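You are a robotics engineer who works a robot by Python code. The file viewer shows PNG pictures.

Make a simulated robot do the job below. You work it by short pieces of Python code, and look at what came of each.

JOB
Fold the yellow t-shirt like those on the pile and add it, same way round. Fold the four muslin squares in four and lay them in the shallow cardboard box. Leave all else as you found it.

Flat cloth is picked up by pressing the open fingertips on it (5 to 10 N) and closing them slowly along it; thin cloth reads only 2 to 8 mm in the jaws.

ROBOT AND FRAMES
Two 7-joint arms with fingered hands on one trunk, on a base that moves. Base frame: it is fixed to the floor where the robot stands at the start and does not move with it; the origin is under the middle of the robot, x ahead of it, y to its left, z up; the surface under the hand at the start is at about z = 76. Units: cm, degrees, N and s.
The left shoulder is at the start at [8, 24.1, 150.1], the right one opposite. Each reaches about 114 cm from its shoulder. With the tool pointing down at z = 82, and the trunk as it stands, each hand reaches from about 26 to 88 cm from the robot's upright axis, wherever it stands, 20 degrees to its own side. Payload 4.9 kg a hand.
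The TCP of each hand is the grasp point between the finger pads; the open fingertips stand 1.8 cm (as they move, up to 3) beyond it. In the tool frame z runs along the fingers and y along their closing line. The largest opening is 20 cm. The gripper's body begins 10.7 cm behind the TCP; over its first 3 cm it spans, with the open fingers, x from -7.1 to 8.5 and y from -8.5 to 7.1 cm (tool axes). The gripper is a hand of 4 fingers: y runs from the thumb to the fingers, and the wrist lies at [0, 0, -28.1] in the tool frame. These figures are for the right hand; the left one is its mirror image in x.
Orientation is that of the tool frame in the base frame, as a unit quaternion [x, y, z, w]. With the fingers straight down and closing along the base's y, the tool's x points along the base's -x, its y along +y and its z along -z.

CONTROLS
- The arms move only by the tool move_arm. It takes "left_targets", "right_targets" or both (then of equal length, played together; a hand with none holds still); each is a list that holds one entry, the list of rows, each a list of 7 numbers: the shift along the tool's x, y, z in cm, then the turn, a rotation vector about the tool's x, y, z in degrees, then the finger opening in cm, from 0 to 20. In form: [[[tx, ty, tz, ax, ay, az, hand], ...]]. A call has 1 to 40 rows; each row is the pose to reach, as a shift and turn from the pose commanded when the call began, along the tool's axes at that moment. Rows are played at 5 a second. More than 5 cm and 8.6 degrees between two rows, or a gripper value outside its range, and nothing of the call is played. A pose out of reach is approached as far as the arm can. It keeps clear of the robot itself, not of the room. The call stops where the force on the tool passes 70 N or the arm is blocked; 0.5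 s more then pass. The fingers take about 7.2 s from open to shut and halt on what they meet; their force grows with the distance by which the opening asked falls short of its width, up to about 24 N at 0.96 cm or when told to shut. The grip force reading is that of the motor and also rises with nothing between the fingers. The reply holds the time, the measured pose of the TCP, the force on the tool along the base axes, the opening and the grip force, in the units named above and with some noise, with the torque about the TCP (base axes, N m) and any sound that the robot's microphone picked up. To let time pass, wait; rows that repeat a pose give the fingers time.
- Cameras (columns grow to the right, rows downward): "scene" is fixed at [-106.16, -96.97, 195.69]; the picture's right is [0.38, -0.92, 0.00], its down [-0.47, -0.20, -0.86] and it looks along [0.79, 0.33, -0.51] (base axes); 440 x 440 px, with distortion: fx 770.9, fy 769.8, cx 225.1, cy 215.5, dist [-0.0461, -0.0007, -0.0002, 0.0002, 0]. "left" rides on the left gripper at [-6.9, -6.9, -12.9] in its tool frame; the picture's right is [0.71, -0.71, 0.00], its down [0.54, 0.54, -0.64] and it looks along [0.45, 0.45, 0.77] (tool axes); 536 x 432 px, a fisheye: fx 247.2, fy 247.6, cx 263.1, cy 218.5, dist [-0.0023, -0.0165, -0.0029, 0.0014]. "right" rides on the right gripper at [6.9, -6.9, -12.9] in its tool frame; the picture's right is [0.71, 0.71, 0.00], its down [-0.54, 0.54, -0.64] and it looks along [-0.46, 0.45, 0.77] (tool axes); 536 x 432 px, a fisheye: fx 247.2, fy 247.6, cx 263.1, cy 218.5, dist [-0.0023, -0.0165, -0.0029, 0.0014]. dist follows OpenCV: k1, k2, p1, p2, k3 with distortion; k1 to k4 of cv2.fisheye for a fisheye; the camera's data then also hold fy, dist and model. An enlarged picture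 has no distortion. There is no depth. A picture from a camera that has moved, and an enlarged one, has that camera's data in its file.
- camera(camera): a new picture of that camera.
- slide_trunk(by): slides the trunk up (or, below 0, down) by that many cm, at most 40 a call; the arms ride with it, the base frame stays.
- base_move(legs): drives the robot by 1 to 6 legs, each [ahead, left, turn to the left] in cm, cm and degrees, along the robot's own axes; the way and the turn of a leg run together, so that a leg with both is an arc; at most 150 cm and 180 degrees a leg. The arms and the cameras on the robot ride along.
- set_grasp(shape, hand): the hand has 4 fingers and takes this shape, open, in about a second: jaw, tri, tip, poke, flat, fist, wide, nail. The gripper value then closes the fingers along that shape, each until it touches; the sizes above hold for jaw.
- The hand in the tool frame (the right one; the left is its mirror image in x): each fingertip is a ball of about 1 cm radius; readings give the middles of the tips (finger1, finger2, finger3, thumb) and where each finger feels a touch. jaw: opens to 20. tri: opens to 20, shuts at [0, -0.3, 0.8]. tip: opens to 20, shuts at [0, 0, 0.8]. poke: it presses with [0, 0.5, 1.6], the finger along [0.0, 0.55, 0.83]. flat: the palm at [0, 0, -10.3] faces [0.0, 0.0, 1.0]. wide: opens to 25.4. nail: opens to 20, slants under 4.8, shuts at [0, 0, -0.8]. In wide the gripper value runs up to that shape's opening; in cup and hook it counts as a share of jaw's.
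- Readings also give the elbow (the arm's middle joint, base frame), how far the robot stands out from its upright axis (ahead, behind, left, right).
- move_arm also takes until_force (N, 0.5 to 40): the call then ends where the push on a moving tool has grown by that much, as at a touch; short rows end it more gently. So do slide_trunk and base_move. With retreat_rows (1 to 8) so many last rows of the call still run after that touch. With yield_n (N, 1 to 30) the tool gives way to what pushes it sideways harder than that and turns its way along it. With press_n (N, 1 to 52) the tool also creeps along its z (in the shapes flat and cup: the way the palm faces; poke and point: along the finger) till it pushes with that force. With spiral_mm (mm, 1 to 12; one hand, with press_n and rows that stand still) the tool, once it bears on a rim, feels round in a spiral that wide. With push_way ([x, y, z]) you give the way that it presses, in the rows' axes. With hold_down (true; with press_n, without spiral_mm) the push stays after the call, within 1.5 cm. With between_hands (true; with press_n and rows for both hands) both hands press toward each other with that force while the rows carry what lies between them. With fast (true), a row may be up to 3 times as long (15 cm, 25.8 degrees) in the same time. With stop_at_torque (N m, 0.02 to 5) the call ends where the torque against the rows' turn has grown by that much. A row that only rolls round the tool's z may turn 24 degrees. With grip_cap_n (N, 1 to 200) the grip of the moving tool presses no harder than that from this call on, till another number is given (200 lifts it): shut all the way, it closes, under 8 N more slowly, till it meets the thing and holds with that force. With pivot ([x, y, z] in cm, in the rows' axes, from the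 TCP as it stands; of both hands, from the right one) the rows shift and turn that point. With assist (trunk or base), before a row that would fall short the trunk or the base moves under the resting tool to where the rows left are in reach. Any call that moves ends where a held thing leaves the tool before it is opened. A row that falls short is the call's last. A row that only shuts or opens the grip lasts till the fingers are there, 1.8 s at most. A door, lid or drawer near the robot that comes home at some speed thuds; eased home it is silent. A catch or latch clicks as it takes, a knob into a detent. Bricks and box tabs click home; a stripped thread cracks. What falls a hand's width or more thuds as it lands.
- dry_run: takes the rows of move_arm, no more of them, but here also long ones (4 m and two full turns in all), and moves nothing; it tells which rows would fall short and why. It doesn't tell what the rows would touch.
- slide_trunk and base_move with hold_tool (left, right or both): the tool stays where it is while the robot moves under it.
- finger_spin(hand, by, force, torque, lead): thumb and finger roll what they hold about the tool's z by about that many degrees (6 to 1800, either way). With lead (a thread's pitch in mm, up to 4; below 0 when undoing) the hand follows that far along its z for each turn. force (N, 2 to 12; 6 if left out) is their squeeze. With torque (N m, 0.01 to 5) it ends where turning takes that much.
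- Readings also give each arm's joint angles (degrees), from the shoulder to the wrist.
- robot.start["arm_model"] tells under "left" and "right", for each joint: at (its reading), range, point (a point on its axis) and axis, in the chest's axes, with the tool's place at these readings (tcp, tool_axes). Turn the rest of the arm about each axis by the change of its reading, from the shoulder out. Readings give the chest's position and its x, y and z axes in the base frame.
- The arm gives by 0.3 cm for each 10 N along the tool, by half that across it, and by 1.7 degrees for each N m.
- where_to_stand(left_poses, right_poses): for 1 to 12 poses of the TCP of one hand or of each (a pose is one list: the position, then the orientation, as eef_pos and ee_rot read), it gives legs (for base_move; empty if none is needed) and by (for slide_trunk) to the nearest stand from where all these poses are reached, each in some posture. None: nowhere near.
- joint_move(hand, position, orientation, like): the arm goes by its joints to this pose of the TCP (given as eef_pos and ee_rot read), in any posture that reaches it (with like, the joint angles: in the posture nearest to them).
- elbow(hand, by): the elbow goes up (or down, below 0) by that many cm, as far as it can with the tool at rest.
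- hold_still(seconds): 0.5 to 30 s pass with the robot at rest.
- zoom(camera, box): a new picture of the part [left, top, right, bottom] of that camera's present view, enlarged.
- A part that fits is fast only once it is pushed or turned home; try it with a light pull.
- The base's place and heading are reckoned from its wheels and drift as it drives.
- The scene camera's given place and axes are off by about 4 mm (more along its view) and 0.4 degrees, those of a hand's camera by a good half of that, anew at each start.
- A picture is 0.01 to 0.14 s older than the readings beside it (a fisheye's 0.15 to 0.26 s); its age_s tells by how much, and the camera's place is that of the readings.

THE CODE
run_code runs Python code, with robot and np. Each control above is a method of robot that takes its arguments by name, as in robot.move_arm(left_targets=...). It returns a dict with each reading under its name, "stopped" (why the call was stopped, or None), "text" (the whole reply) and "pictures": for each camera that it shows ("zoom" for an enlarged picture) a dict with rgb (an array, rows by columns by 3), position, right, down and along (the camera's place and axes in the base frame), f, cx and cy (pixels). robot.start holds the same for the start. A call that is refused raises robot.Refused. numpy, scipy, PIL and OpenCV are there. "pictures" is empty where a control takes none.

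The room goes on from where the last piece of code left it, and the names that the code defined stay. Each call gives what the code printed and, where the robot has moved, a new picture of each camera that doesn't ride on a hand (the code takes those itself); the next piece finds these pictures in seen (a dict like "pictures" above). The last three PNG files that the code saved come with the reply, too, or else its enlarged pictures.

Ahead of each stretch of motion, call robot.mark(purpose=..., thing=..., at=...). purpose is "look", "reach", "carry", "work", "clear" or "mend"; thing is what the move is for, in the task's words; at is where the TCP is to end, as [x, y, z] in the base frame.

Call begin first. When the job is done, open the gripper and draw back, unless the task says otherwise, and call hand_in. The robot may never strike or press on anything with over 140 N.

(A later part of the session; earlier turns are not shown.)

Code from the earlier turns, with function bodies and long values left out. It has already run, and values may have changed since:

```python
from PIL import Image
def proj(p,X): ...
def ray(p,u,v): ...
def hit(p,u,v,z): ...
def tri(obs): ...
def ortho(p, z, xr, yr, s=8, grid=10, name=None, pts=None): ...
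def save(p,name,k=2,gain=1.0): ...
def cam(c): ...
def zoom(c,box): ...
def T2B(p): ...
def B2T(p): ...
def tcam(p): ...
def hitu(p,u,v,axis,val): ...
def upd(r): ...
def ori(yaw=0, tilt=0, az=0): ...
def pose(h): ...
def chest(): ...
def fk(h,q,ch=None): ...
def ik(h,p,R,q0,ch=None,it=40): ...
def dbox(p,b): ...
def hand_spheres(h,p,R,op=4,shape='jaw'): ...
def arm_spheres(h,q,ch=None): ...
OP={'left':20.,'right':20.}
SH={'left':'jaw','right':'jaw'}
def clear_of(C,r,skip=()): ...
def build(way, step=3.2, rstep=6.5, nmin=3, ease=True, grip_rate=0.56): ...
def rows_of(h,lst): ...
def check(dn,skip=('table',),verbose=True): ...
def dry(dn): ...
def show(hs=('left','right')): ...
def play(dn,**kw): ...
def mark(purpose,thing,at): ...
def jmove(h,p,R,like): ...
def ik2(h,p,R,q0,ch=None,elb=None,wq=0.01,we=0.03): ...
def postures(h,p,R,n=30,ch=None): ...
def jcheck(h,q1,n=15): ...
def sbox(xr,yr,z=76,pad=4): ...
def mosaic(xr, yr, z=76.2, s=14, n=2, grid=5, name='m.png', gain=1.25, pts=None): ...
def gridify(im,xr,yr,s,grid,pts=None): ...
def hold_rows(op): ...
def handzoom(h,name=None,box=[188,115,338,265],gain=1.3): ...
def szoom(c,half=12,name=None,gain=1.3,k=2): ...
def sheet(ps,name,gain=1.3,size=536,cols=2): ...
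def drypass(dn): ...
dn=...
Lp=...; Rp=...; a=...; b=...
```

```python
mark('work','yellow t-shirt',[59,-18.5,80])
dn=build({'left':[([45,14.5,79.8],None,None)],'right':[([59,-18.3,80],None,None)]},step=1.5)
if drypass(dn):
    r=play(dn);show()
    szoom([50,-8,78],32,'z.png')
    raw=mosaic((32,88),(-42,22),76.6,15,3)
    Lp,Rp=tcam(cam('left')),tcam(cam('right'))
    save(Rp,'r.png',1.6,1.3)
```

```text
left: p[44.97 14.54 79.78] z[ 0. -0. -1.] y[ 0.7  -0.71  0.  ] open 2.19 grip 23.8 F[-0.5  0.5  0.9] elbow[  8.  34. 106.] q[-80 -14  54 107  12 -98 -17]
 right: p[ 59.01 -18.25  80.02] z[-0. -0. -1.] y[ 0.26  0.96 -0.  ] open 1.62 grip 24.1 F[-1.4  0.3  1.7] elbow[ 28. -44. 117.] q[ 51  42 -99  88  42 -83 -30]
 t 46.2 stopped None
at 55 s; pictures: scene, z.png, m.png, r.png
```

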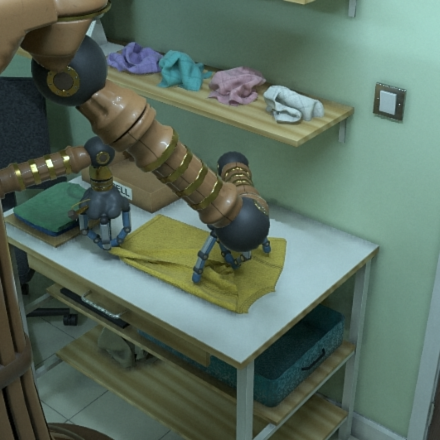

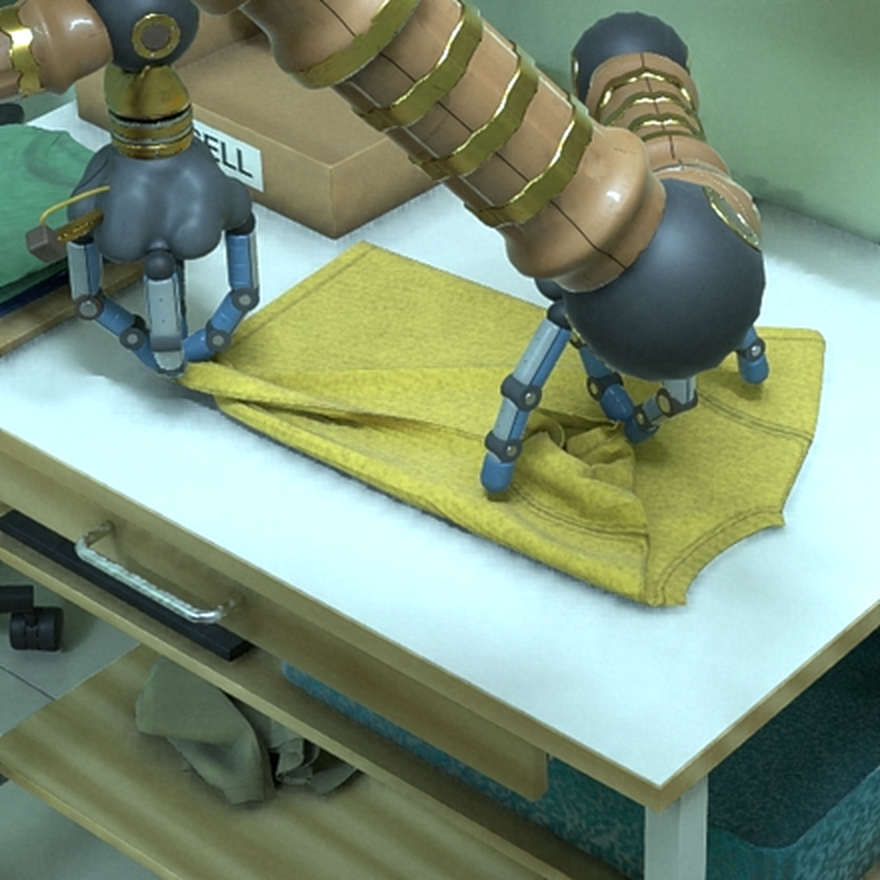

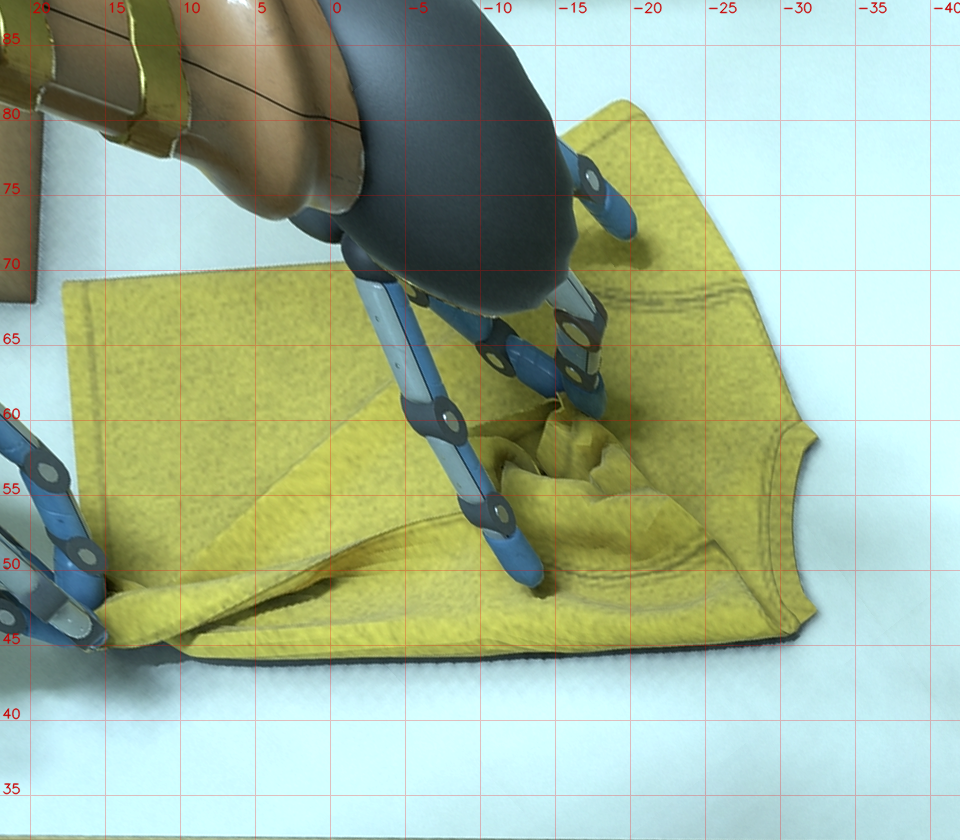

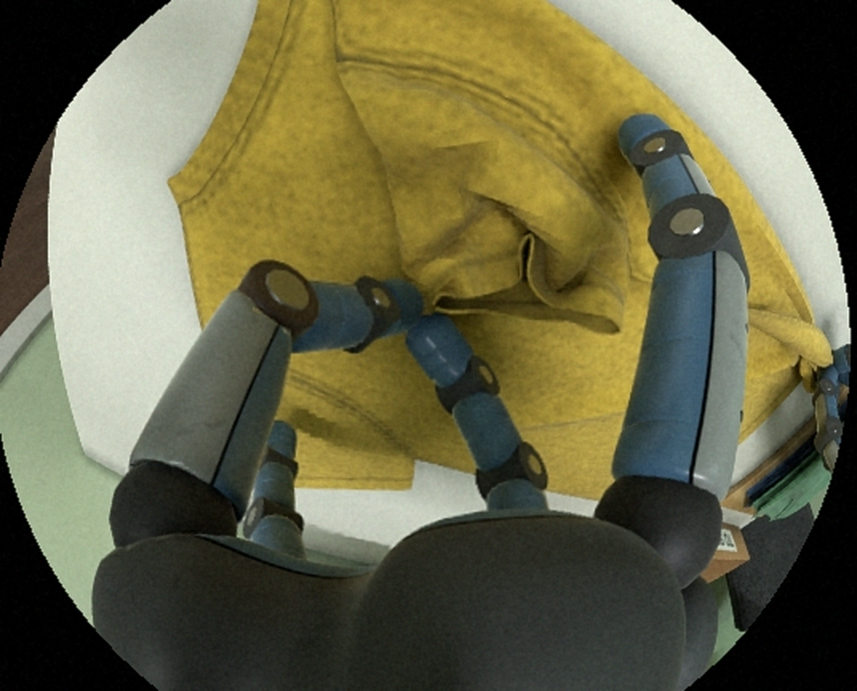

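```python
mark('clear','yellow t-shirt',[61,-18.5,81])
dn=build({'left':[([45.2,14.5,79.6],None,2.5),([46.5,14.5,79.4],None,4.2),([51,14.5,79.6],None,4.2)],'right':[([59,-18.3,80],None,2.5),([59.5,-18.3,80],None,4.2),([61,-18.5,81],None,4.2)]},step=1.3)
if drypass(dn):
    r=play(dn);show()
    szoom([50,-8,78],32,'z.png')
    Lp,Rp=tcam(cam('left')),tcam(cam('right'))
    save(Lp,'l.png',1.6,1.3);save(Rp,'r.png',1.6,1.3)
```

```text
left: p[51.04 14.46 79.65] z[ 0.  0. -1.] y[ 0.7  -0.71  0.  ] open 4.14 grip 0.1 F[-1.6 -0.  -0.2] elbow[ 10.  23. 105.] q[-79   1  67  99  -1 -99 -34]
 right: p[ 61.   -18.56  80.99] z[ 0. -0. -1.] y[ 0.26  0.96 -0.  ] open 4.14 grip 0.0 F[-0.5 -1.   0.2] elbow[ 29. -44. 117.] q[ 49  44 -96  86  44 -83 -31]
 t 58.3 stopped None
at 58 s; pictures: scene, z.png, l.png, r.png
```

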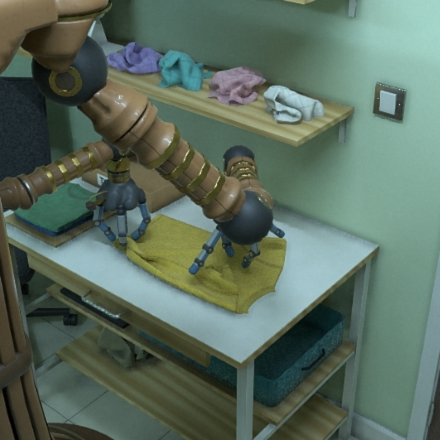

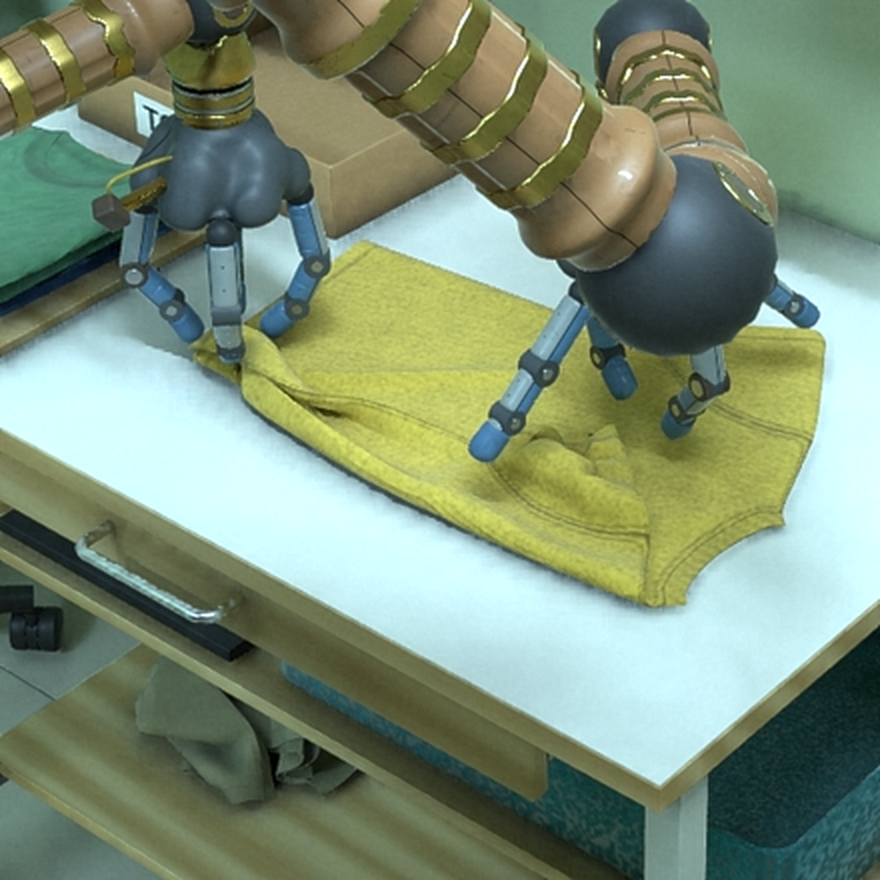

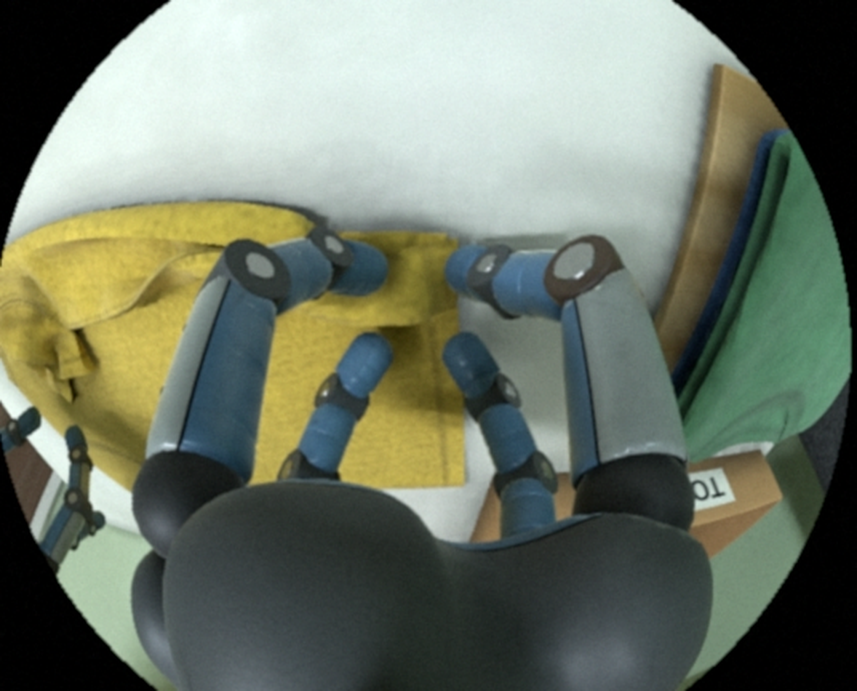

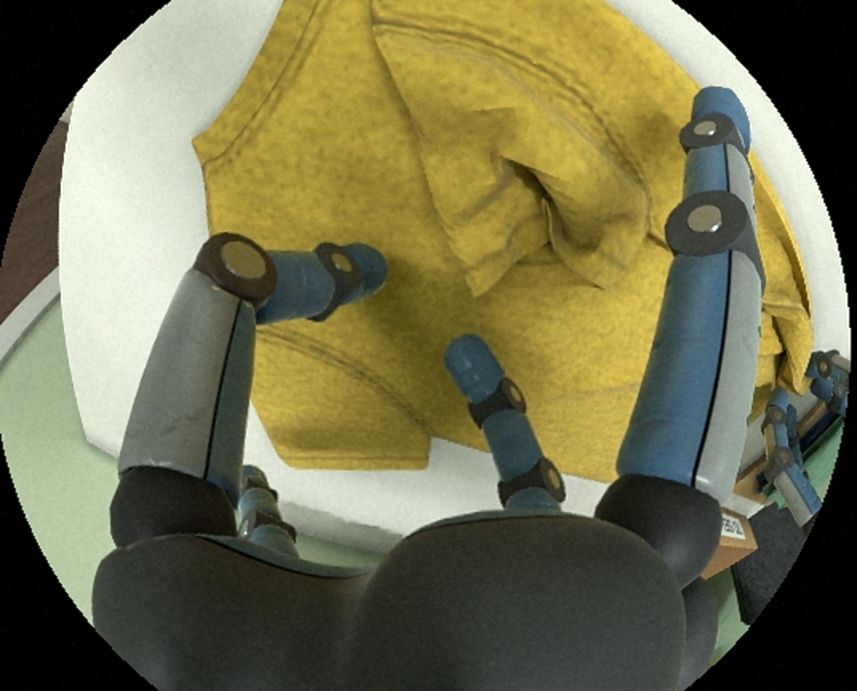

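```python
mark('clear','yellow t-shirt',[61,-18.5,87])
dn=build({'left':[([52,15,86],None,None)],'right':[([60,-18.5,87],None,None)]},step=2.5)
check(dn)
if drypass(dn):
    r=play(dn);show()
    a=szoom([47,8,77],11,'z.png');
    Lp,Rp=tcam(cam('left')),tcam(cam('right'))
    sheet([handzoom('left',box=[140,30,340,230]),handzoom('right',box=[200,30,420,250],gain=1)],'s.png',1.2,640)
    raw=mosaic((32,88),(-42,22),76.6,15,3)
```

```text
check left hand (11.3, 'pile', 0) arm (13.3, 'shelf', 4) ikerr 0 q [ -75.    7.   68.  105.   -7. -107.  -41.]
 check right hand (4.7, 'shelf', 1) arm (4.9, 'shelf', 1) ikerr 0 q [ 51.  46. -96.  94.  46. -89. -29.]
 rows 5 hand-hand (21.4, 1)
 left: p[52.   14.98 85.94] z[ 0. -0. -1.] y[ 0.7  -0.71  0.  ] open 4.17 grip 0.0 F[-1.7 -0.2  1. ] elbow[ 11.  19. 106.] q[ -78    6   71  105   -6 -107  -40]
 right: p[ 60.01 -18.52  87.03] z[ 0. -0. -1.] y[ 0.26  0.96 -0.  ] open 4.14 grip 0.1 F[-0.  -0.9  0.7] elbow[ 29. -46. 118.] q[ 52  46 -96  95  45 -90 -28]
 t 59.8 stopped None
at 60 s; pictures: scene, z.png, s.png, m.png
```

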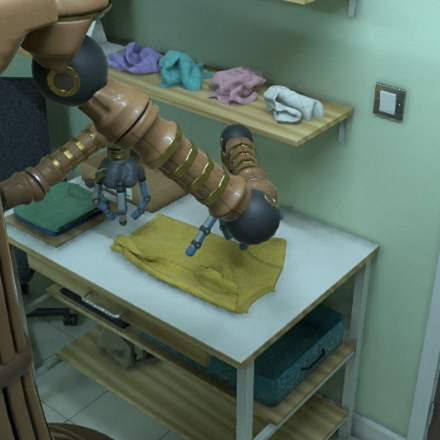

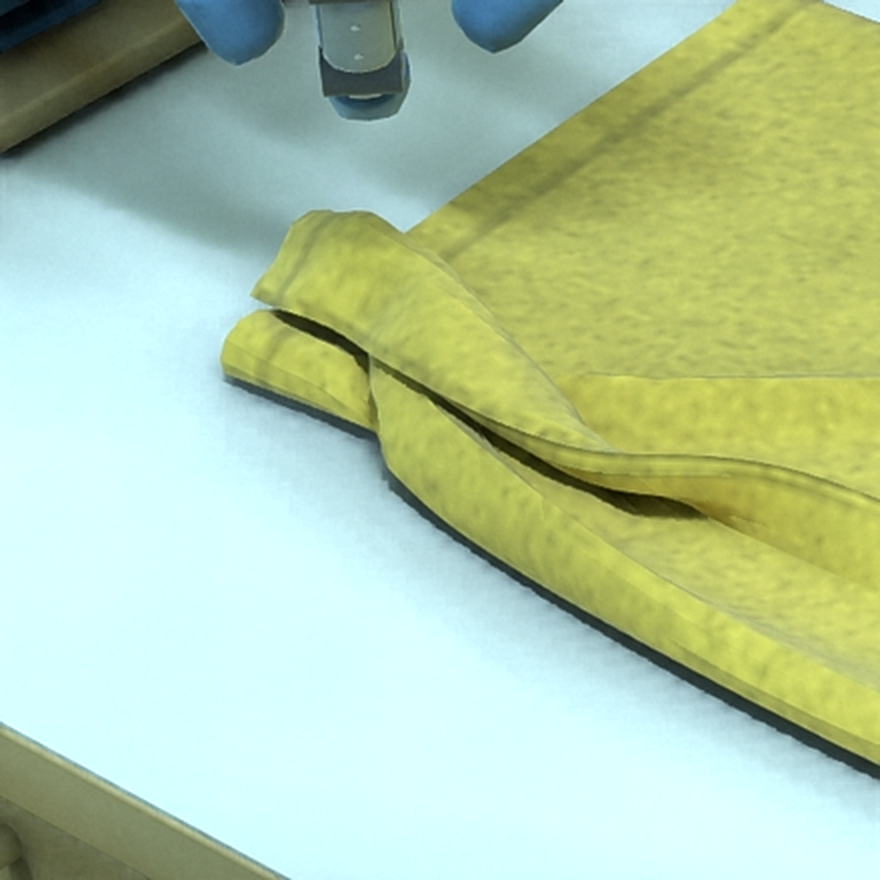

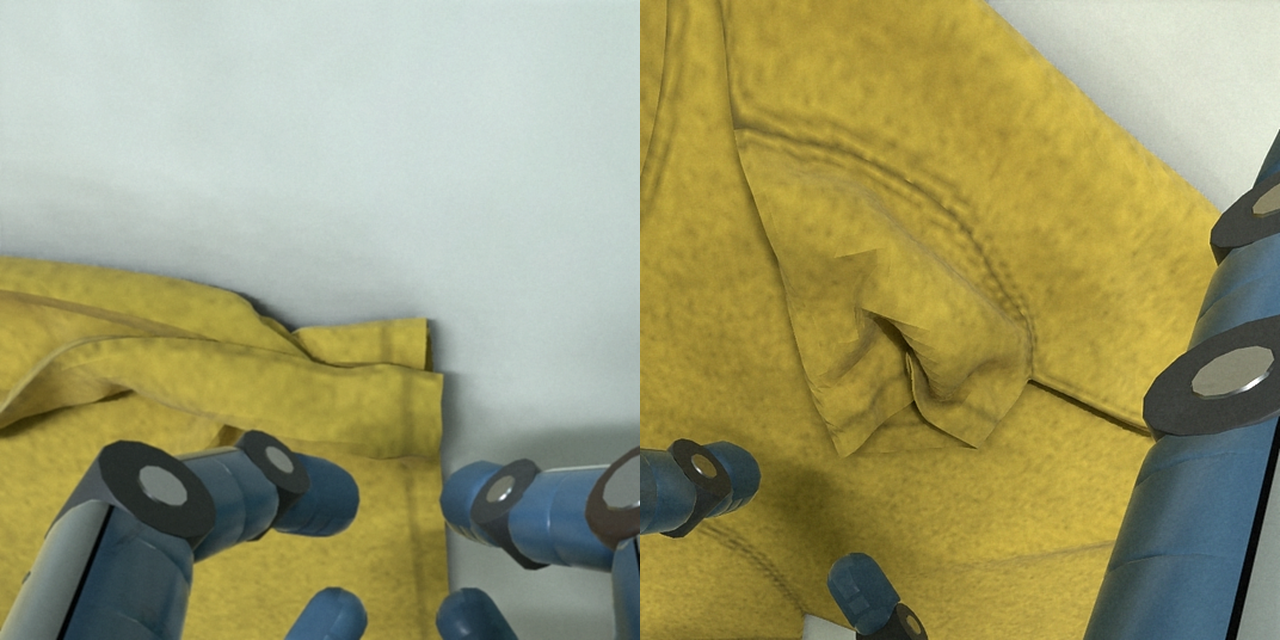

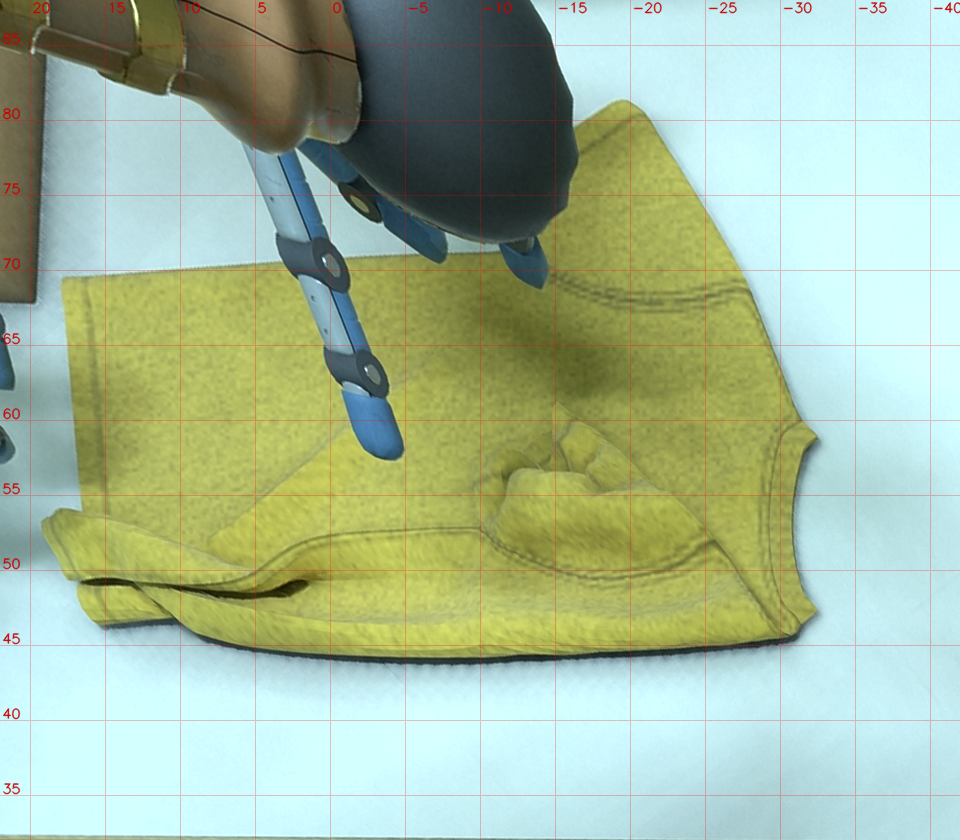

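```python
zs_=szoom([47,8,77],11); zl_=handzoom('left',box=[140,30,340,230]); zr_=handzoom('right',box=[200,30,420,250])
k=536/640
print('corner',tri([(zs_,126,148),(zl_,443*k,373*k)]))
print('apex',tri([(zs_,111,181),(zl_,430*k,319*k)]))
print('2nd bend',tri([(zs_,156,106),(zl_,441*k,440*k)]))
zs2_=szoom([53,-17,77],11,'z.png')
save(zr_,'r.png',1.6,1.1)
ortho(zr_,77,(42,64),(-32,-6),30,2,'o.png')
```

```text
corner (array([48.58, 16.43, 77.4 ]), [0.1, 0.1])
apex (array([46.97, 15.96, 76.38]), [0.12, 0.12])
2nd bend (array([50.6 , 16.28, 78.98]), [0.01, 0.01])
at 60 s; pictures: z.png, r.png, o.png
```

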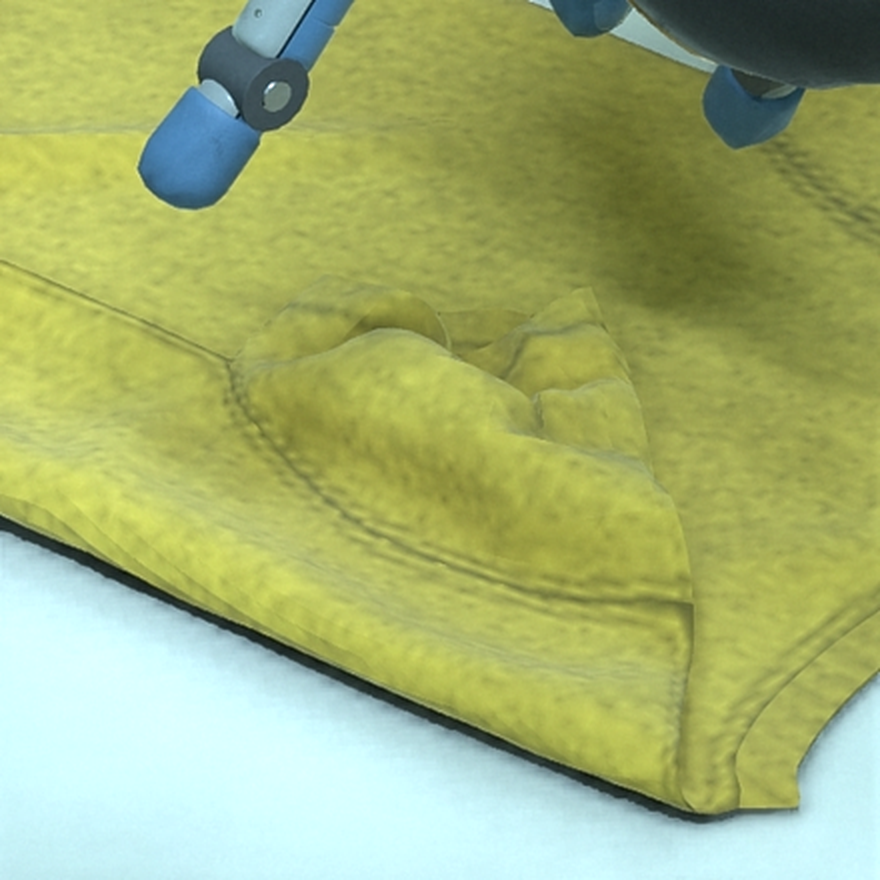

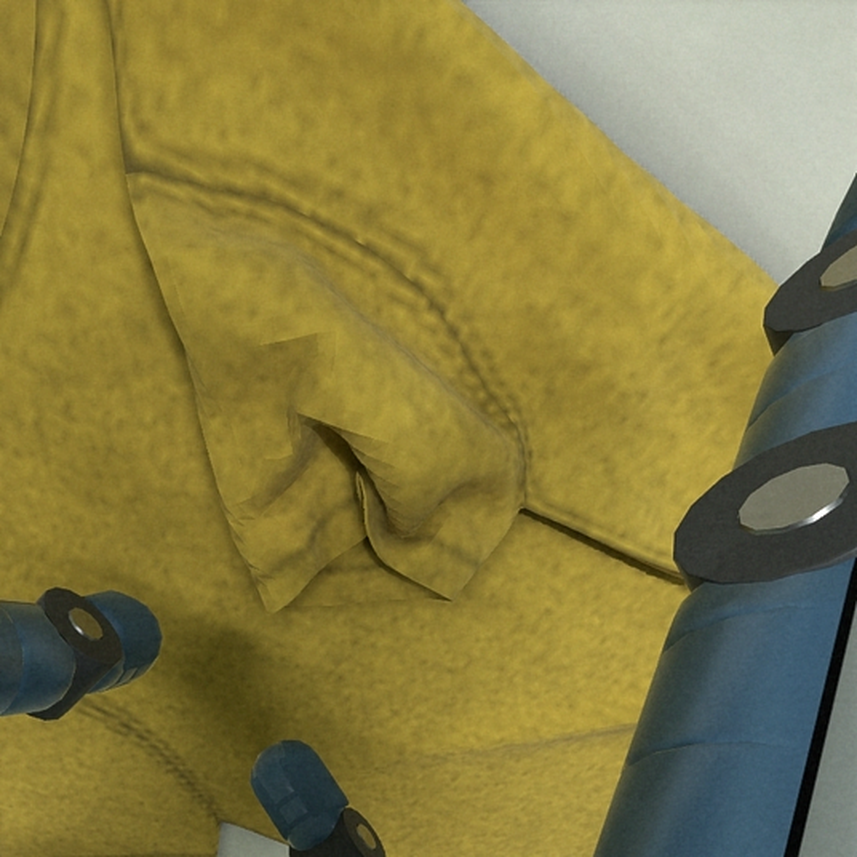

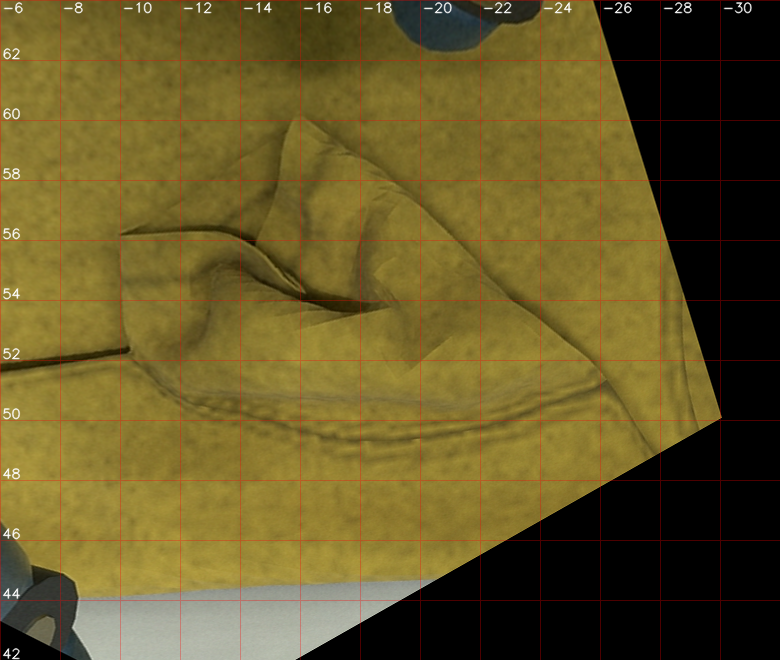

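```python
mark('mend','yellow t-shirt',[49.2,13.7,80])
r=upd(robot.set_grasp(shape='tip',hand='left'));SH['left']='tip';OP['left']=20.
dn=build({'left':[([50.5,14,85],ori(-160),9),([49.2,13.7,82],ori(-182),2.2)],'right':[([58.5,-18.4,84],ori(-30),3),([57,-18.3,81],ori(-43),2.2)]})
check(dn)
if drypass(dn):
    r=play(dn);show();print(r['left_fingertips'],r['right_fingertips'])
    sheet([handzoom('left'),handzoom('right'),szoom(pose('left')[0]-[0,0,3],7),szoom(pose('right')[0]-[0,0,3],7)],'s.png')
```

```text
check left hand (4.9, 'boxR', 21) arm (13.4, 'shelf', 0) ikerr 0 q [ -81.   -2.   64.  103.    2. -102.  -75.]
 check right hand (5.1, 'shelf', 0) arm (5.3, 'shelf', 0) ikerr 0 q [ 56.  36. -96.  92.  36. -88.  -7.]
 rows 34 hand-hand (15.7, 33)
 left: p[49.25 13.64 81.94] z[ 0.  0. -1.] y[-0.03 -1.    0.  ] open 2.52 grip 9.8 F[-1.2  1.   0.8] elbow[  9.  26. 105.] q[ -78   -3   62  104    3 -102  -75]
 right: p[ 57.   -18.2   81.02] z[-0.  0. -1.] y[ 0.68  0.73 -0.  ] open 2.22 grip 0.1 F[-0.7 -0.7  0.8] elbow[ 24. -43. 113.] q[ 56  36 -96  93  36 -89  -7]
 t 68.1 stopped None
[[-13.99, 0.03, -0.88], [-0.01, 0.9, 0.11], [13.96, -0.02, -0.81], [-0.03, -1.35, 0.37]] [[14.32, 0.02, -1.03], [0.06, 2.08, 0.78], [-14.54, 0.0, -1.32], [0.03, -2.05, 0.83]]
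at 68 s; pictures: scene, s.png
```

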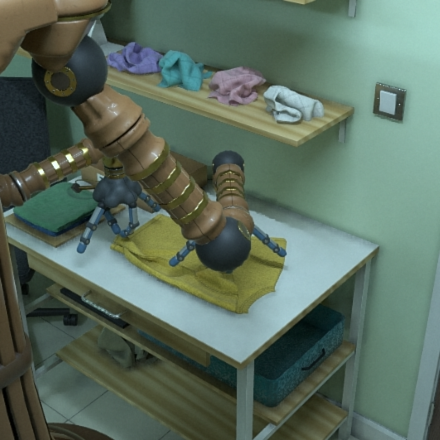

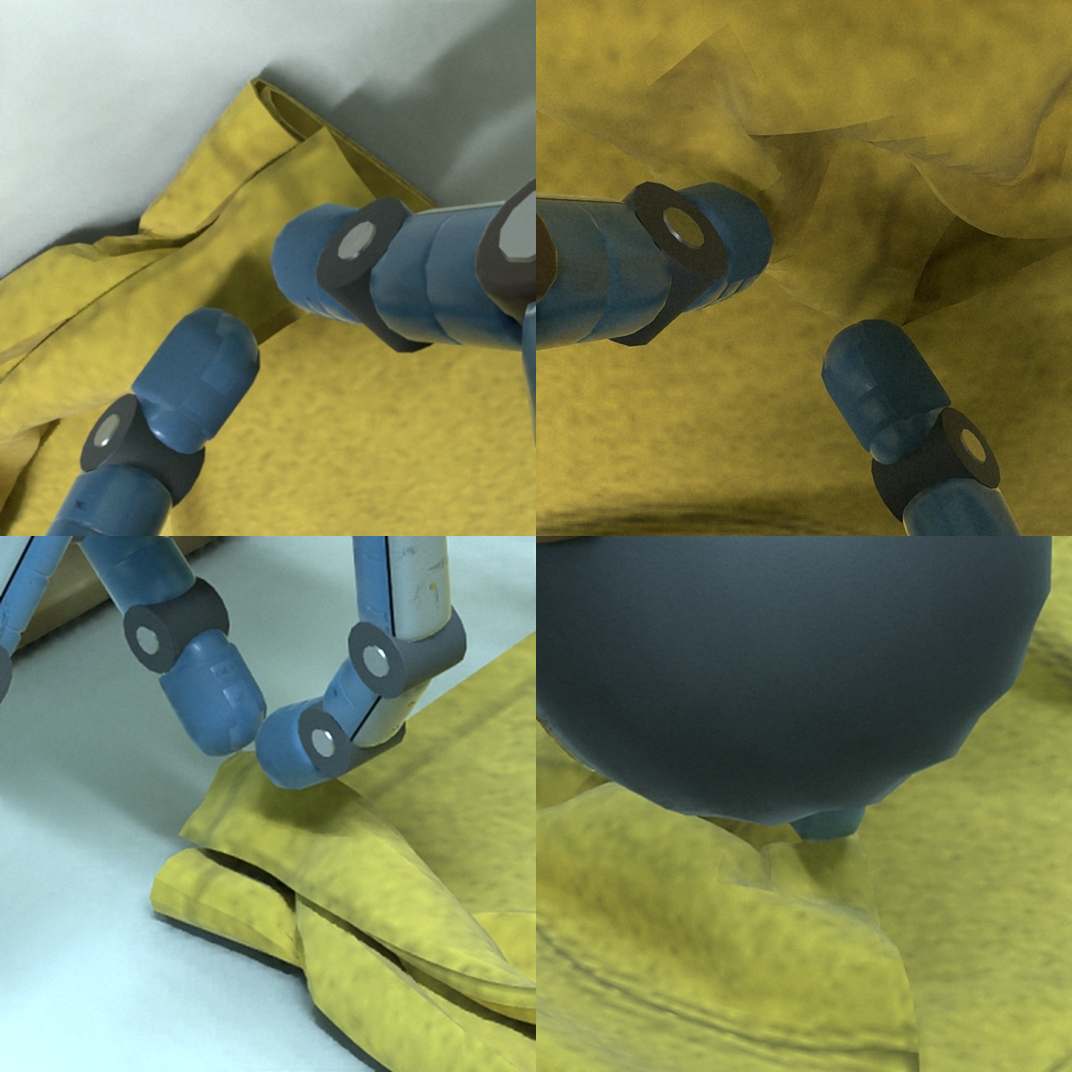

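```python
print(r['text'])
r2=robot.camera(camera='left');print(r2['text'][:900])
sheet([handzoom('left'),handzoom('right'),szoom(pose('left')[0]-[0,0,3],7),szoom(pose('left')[0],22)],'s.png')
```

```text
time: 68.1
left_eef_pos: [51.1, -0.73, 81.94]
left_ee_rot: [0.987, -0.158, 0.0, 0.0]
left_ft_force: [-0.9, 1.3, 0.8]
left_wrist_torque: [-0.2, -0.31, 0.14]
left_opening: 2.52
left_finger_force: 9.8
left_shape: tip
left_fingertips: [[-13.99, 0.03, -0.88], [-0.01, 0.9, 0.11], [13.96, -0.02, -0.81], [-0.03, -1.35, 0.37]]
left_joint angles: [-78.5, -3.2, 62.1, 103.9, 2.9, -102.2, -74.8]
left_elbow: [16.2, 21.9, 105.3]
right_eef_pos: [49.6, -33.47, 81.02]
right_ee_rot: [0.495, 0.869, 0.0, -0.001]
right_ft_force: [-0.9, -0.5, 0.8]
right_wrist_torque: [0.09, -0.36, 0.17]
right_opening: 2.22
right_finger_force: 0.1
right_shape: tip
right_fingertips: [[14.32, 0.02, -1.03], [0.06, 2.08, 0.78], [-14.54, 0.0, -1.32], [0.03, -2.05, 0.83]]
right_joint angles: [56.2, 35.7, -96.0, 92.8, 35.5, -88.8, -6.6]
right_elbow: [10.7, -47.9, 113.5]
left joints allow a turn about the tool's z of: [110.0, -240.0]
right joints allow a turn about the tool's z of: [200.0, -200.0]
trunk travel left (down, up): [-51.9, 32.1]
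robot x, y, heading: [-1.57, 0.95, -16.2]
stands out: [71.0, 30.0, 33.0, 52.0]
chest position: [-1.44, 0.55, 150.09]
chest axes: [[0.9599, -0.2804, -0.0033], [0.2804, 0.9599, 0.0006], [0.003, -0.0015, 1.0]]
taken
at 68 s; pictures: s.png
```

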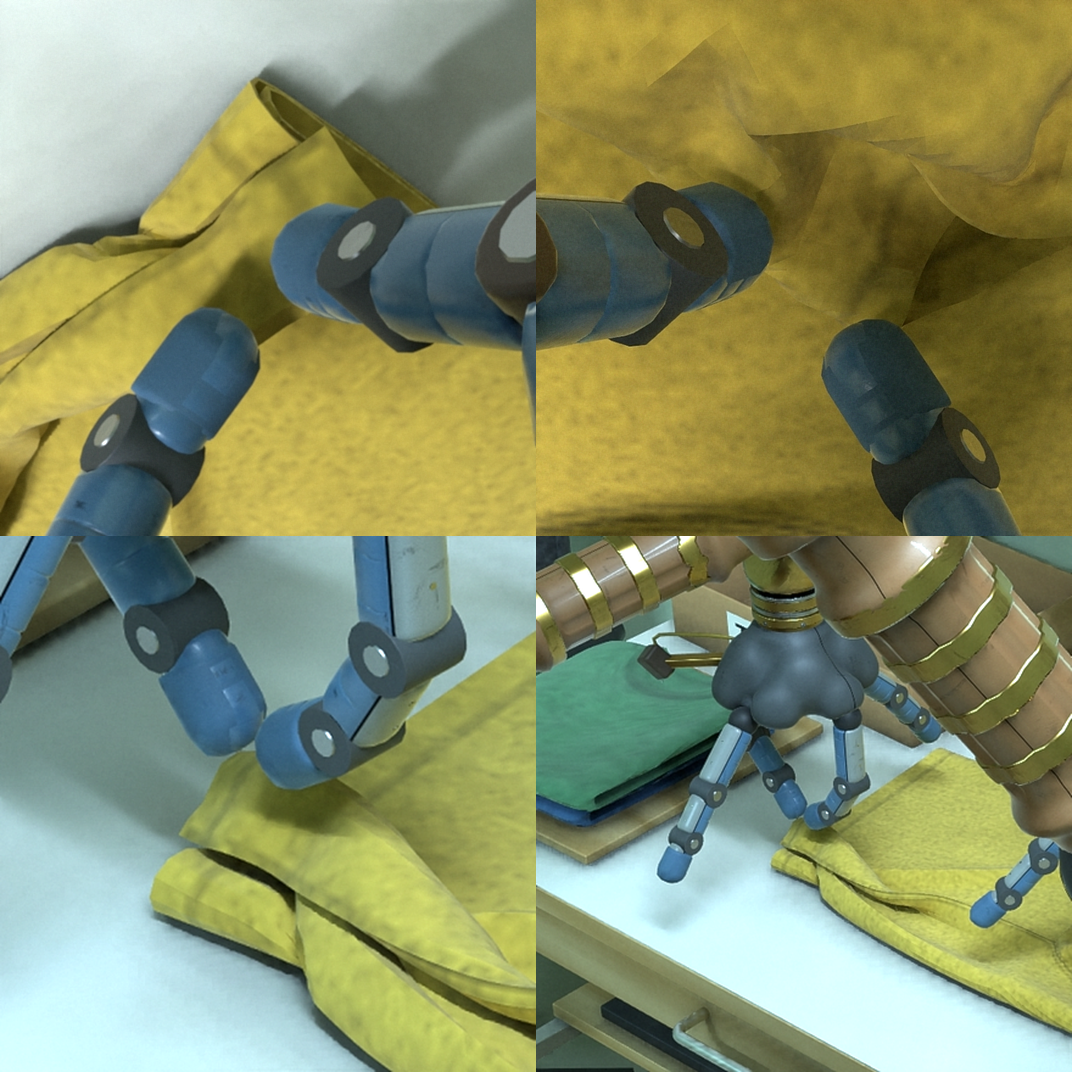

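```python
dn=build({'left':[([49.1,13.5,81.8],None,3.2),([49.0,13.4,81.0],None,3.2)],'right':[([57,-18.3,80.2],None,2.4),([57,-18.3,79.6],None,2.6)]},step=0.6)
r=play(dn);show();print(r['left_fingertips'],r['right_fingertips'])
sheet([handzoom('left'),handzoom('right'),szoom(pose('left')[0]-[0,0,3],7),szoom(pose('left')[0],22)],'s.png')
```

```text
left: p[48.96 13.42 81.05] z[ 0.  0. -1.] y[-0.03 -1.    0.  ] open 3.18 grip 0.0 F[-0.3  1.2  2.2] elbow[  9.  26. 105.] q[ -79   -4   61  103    4 -101  -74]
 right: p[ 57.   -18.39  79.59] z[-0.  0. -1.] y[ 0.68  0.73 -0.  ] open 2.49 grip 0.0 F[-0.3  0.3  0.9] elbow[ 24. -43. 113.] q[ 56  35 -96  91  35 -87  -7]
 t 69.7 stopped None
[[-14.6, 0.0, -1.35], [0.03, 2.54, 0.83], [14.5, -0.04, -1.38], [-0.04, -2.53, 0.79]] [[14.32, 0.02, -1.03], [0.02, 2.34, 0.84], [-14.54, 0.0, -1.32], [0.09, -2.18, 0.83]]
at 70 s; pictures: scene, s.png
```

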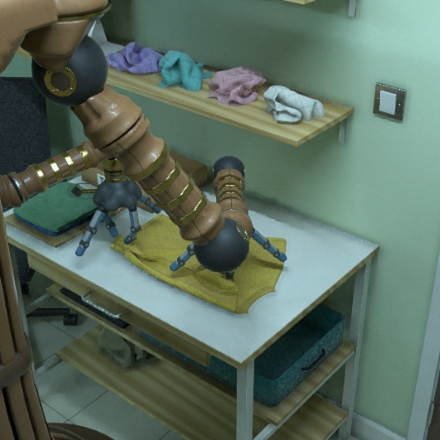

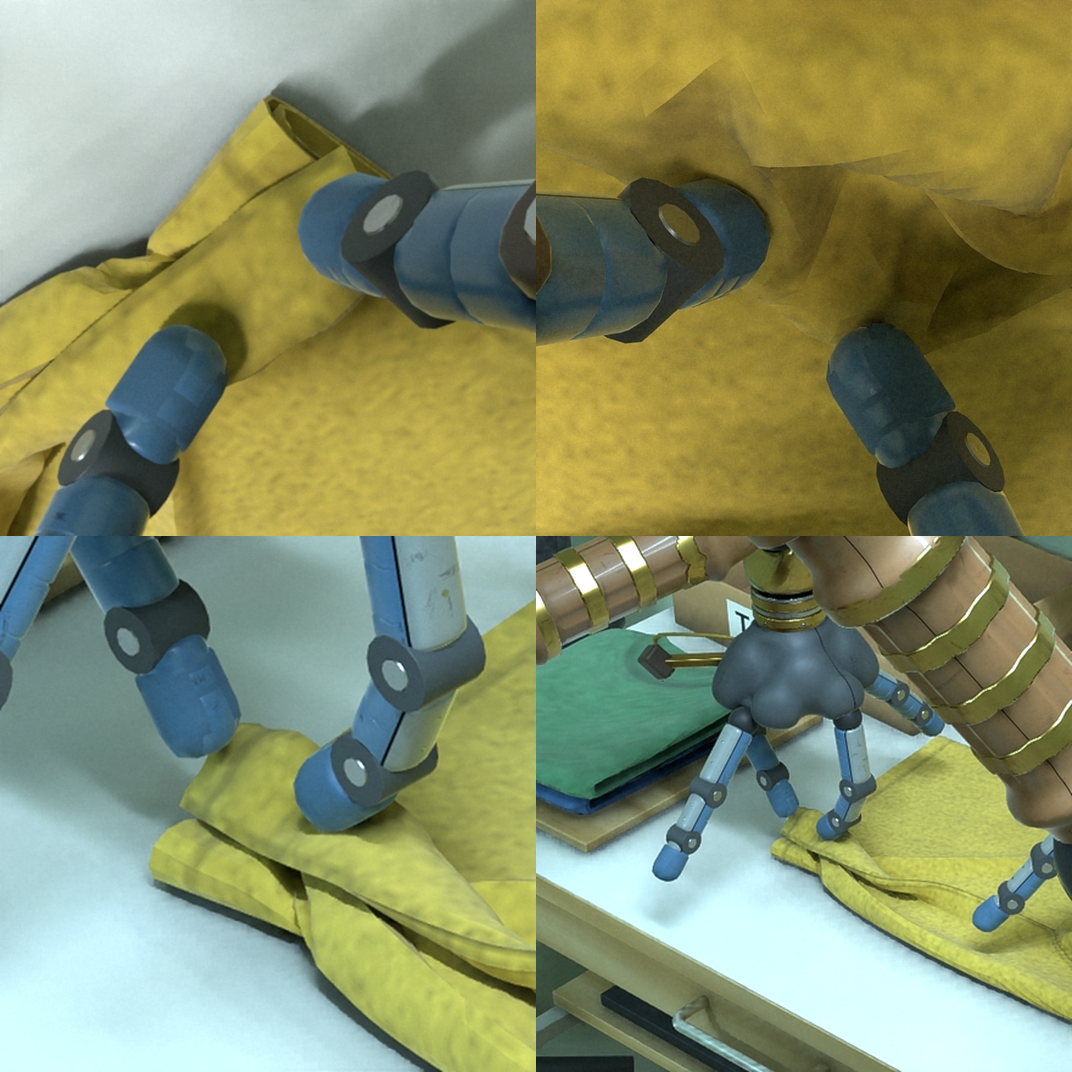

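```python
dn=build({'left':[([49.0,13.0,79.4],None,None)],'right':[([57,-18.3,78.9],None,None)]},step=0.8)
r=play(dn);show()
def pinch(hs,N=6,cap=12,nh=6,nc=8):
    kw={}
    for h in hs:
        kw[h+'_targets']=[hold_rows([OP[h]]*nh+list(np.linspace(OP[h],0,nc+1)[1:])+[0])]
    r=upd(robot.move_arm(**kw,press_n=N,grip_cap_n=cap))
    for h in hs: OP[h]=0.
    show(hs)
    for h in hs: print(' ',h,r[h+'_fingertips'],r.get(h+'_mean force'))
    return r
r=pinch(['left','right'],6,12,7,8)
sheet([handzoom('left'),handzoom('right'),szoom(pose('left')[0],7),szoom(pose('left')[0],22)],'s.png')
```

```text
left: p[48.98 13.02 79.41] z[ 0.  0. -1.] y[-0.03 -1.    0.  ] open 3.18 grip 0.1 F[-0.8  2.4  1.6] elbow[  9.  26. 105.] q[-78  -4  60 101   3 -99 -73]
 right: p[ 57.   -18.29  78.93] z[-0.  0. -1.] y[ 0.68  0.73 -0.  ] open 2.49 grip 0.0 F[-0.6 -1.9  3.4] elbow[ 24. -42. 113.] q[ 56  35 -96  90  35 -86  -8]
 t 71.1 stopped None
 left: p[49.   13.01 78.17] z[ 0.  0. -1.] y[-0.03 -1.   -0.  ] open 1.62 grip 11.7 F[-0.8  0.1  5.6] elbow[  9.  26. 105.] q[-78  -4  60  99   3 -97 -73]
 right: p[ 56.97 -18.24  77.97] z[-0.  0. -1.] y[ 0.68  0.73 -0.  ] open 1.38 grip 11.6 F[-1.2 -0.3  5.6] elbow[ 24. -42. 113.] q[ 55  34 -96  89  34 -85  -8]
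 t 77.0 stopped None
  left [[-11.52, 0.09, 0.64], [-0.02, 0.92, 0.32], [11.64, -0.04, 0.62], [0.09, -1.25, 0.51]] [-0.84, 0.98, 3.4]
  right [[12.1, 0.02, 0.48], [0.03, 0.94, 0.42], [-12.18, -0.05, 0.4], [-0.01, -1.08, 0.53]] [-0.92, -0.43, 3.95]
at 77 s; pictures: scene, s.png
```

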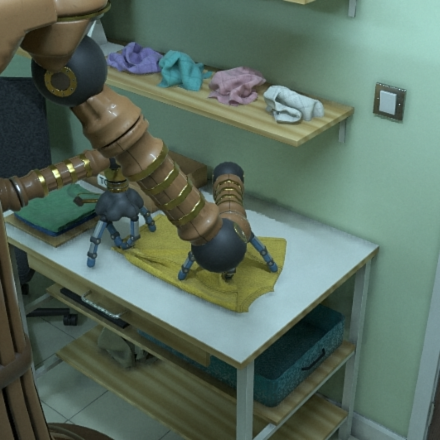

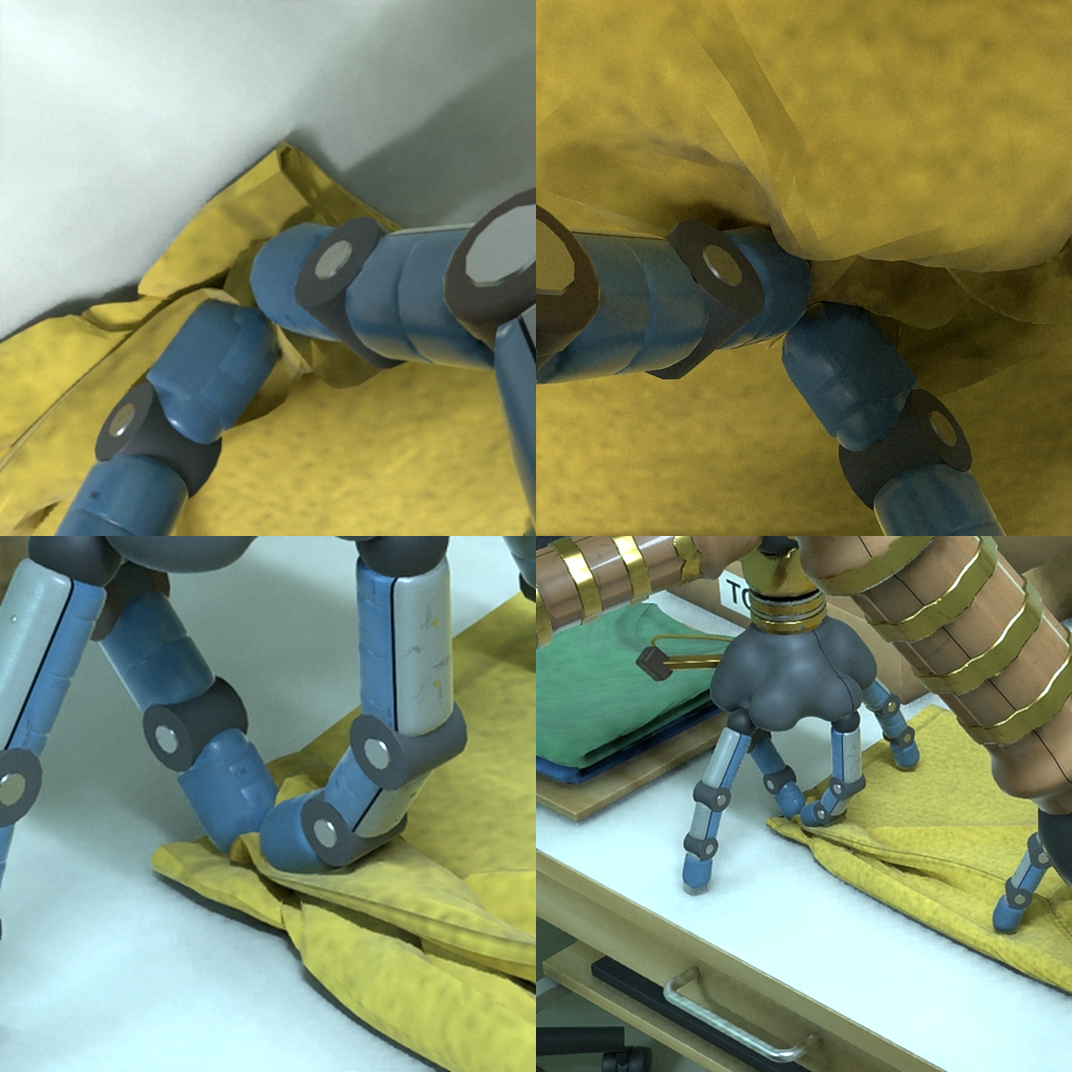

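```python
mark('mend','yellow t-shirt',[53,-18.3,86])
dn=build({'left':[([47.5,13.2,84],None,None)],'right':[([54,-18.3,86],None,None)]},step=1.8)
if drypass(dn):
    r=play(dn);show()
    sheet([handzoom('left',box=[150,30,390,270]),handzoom('right',box=[150,30,390,270]),szoom(pose('left')[0]-[0,0,4],9),szoom(pose('right')[0]-[0,0,5],14)],'s.png')
```

```text
left: p[47.46 13.25 83.83] z[ 0.  0. -1.] y[-0.03 -1.    0.  ] open 1.62 grip 12.0 F[-1.2  0.3 -0.8] elbow[  9.  28. 105.] q[ -77   -6   58  108    6 -105  -71]
 right: p[ 54.   -18.31  85.81] z[-0.  0. -1.] y[ 0.68  0.73 -0.  ] open 1.35 grip 12.0 F[-0.6  0.8  0.5] elbow[ 22. -44. 113.] q[ 62  35 -98 103  35 -96  -4]
 t 78.9 stopped None
at 79 s; pictures: scene, s.png
```

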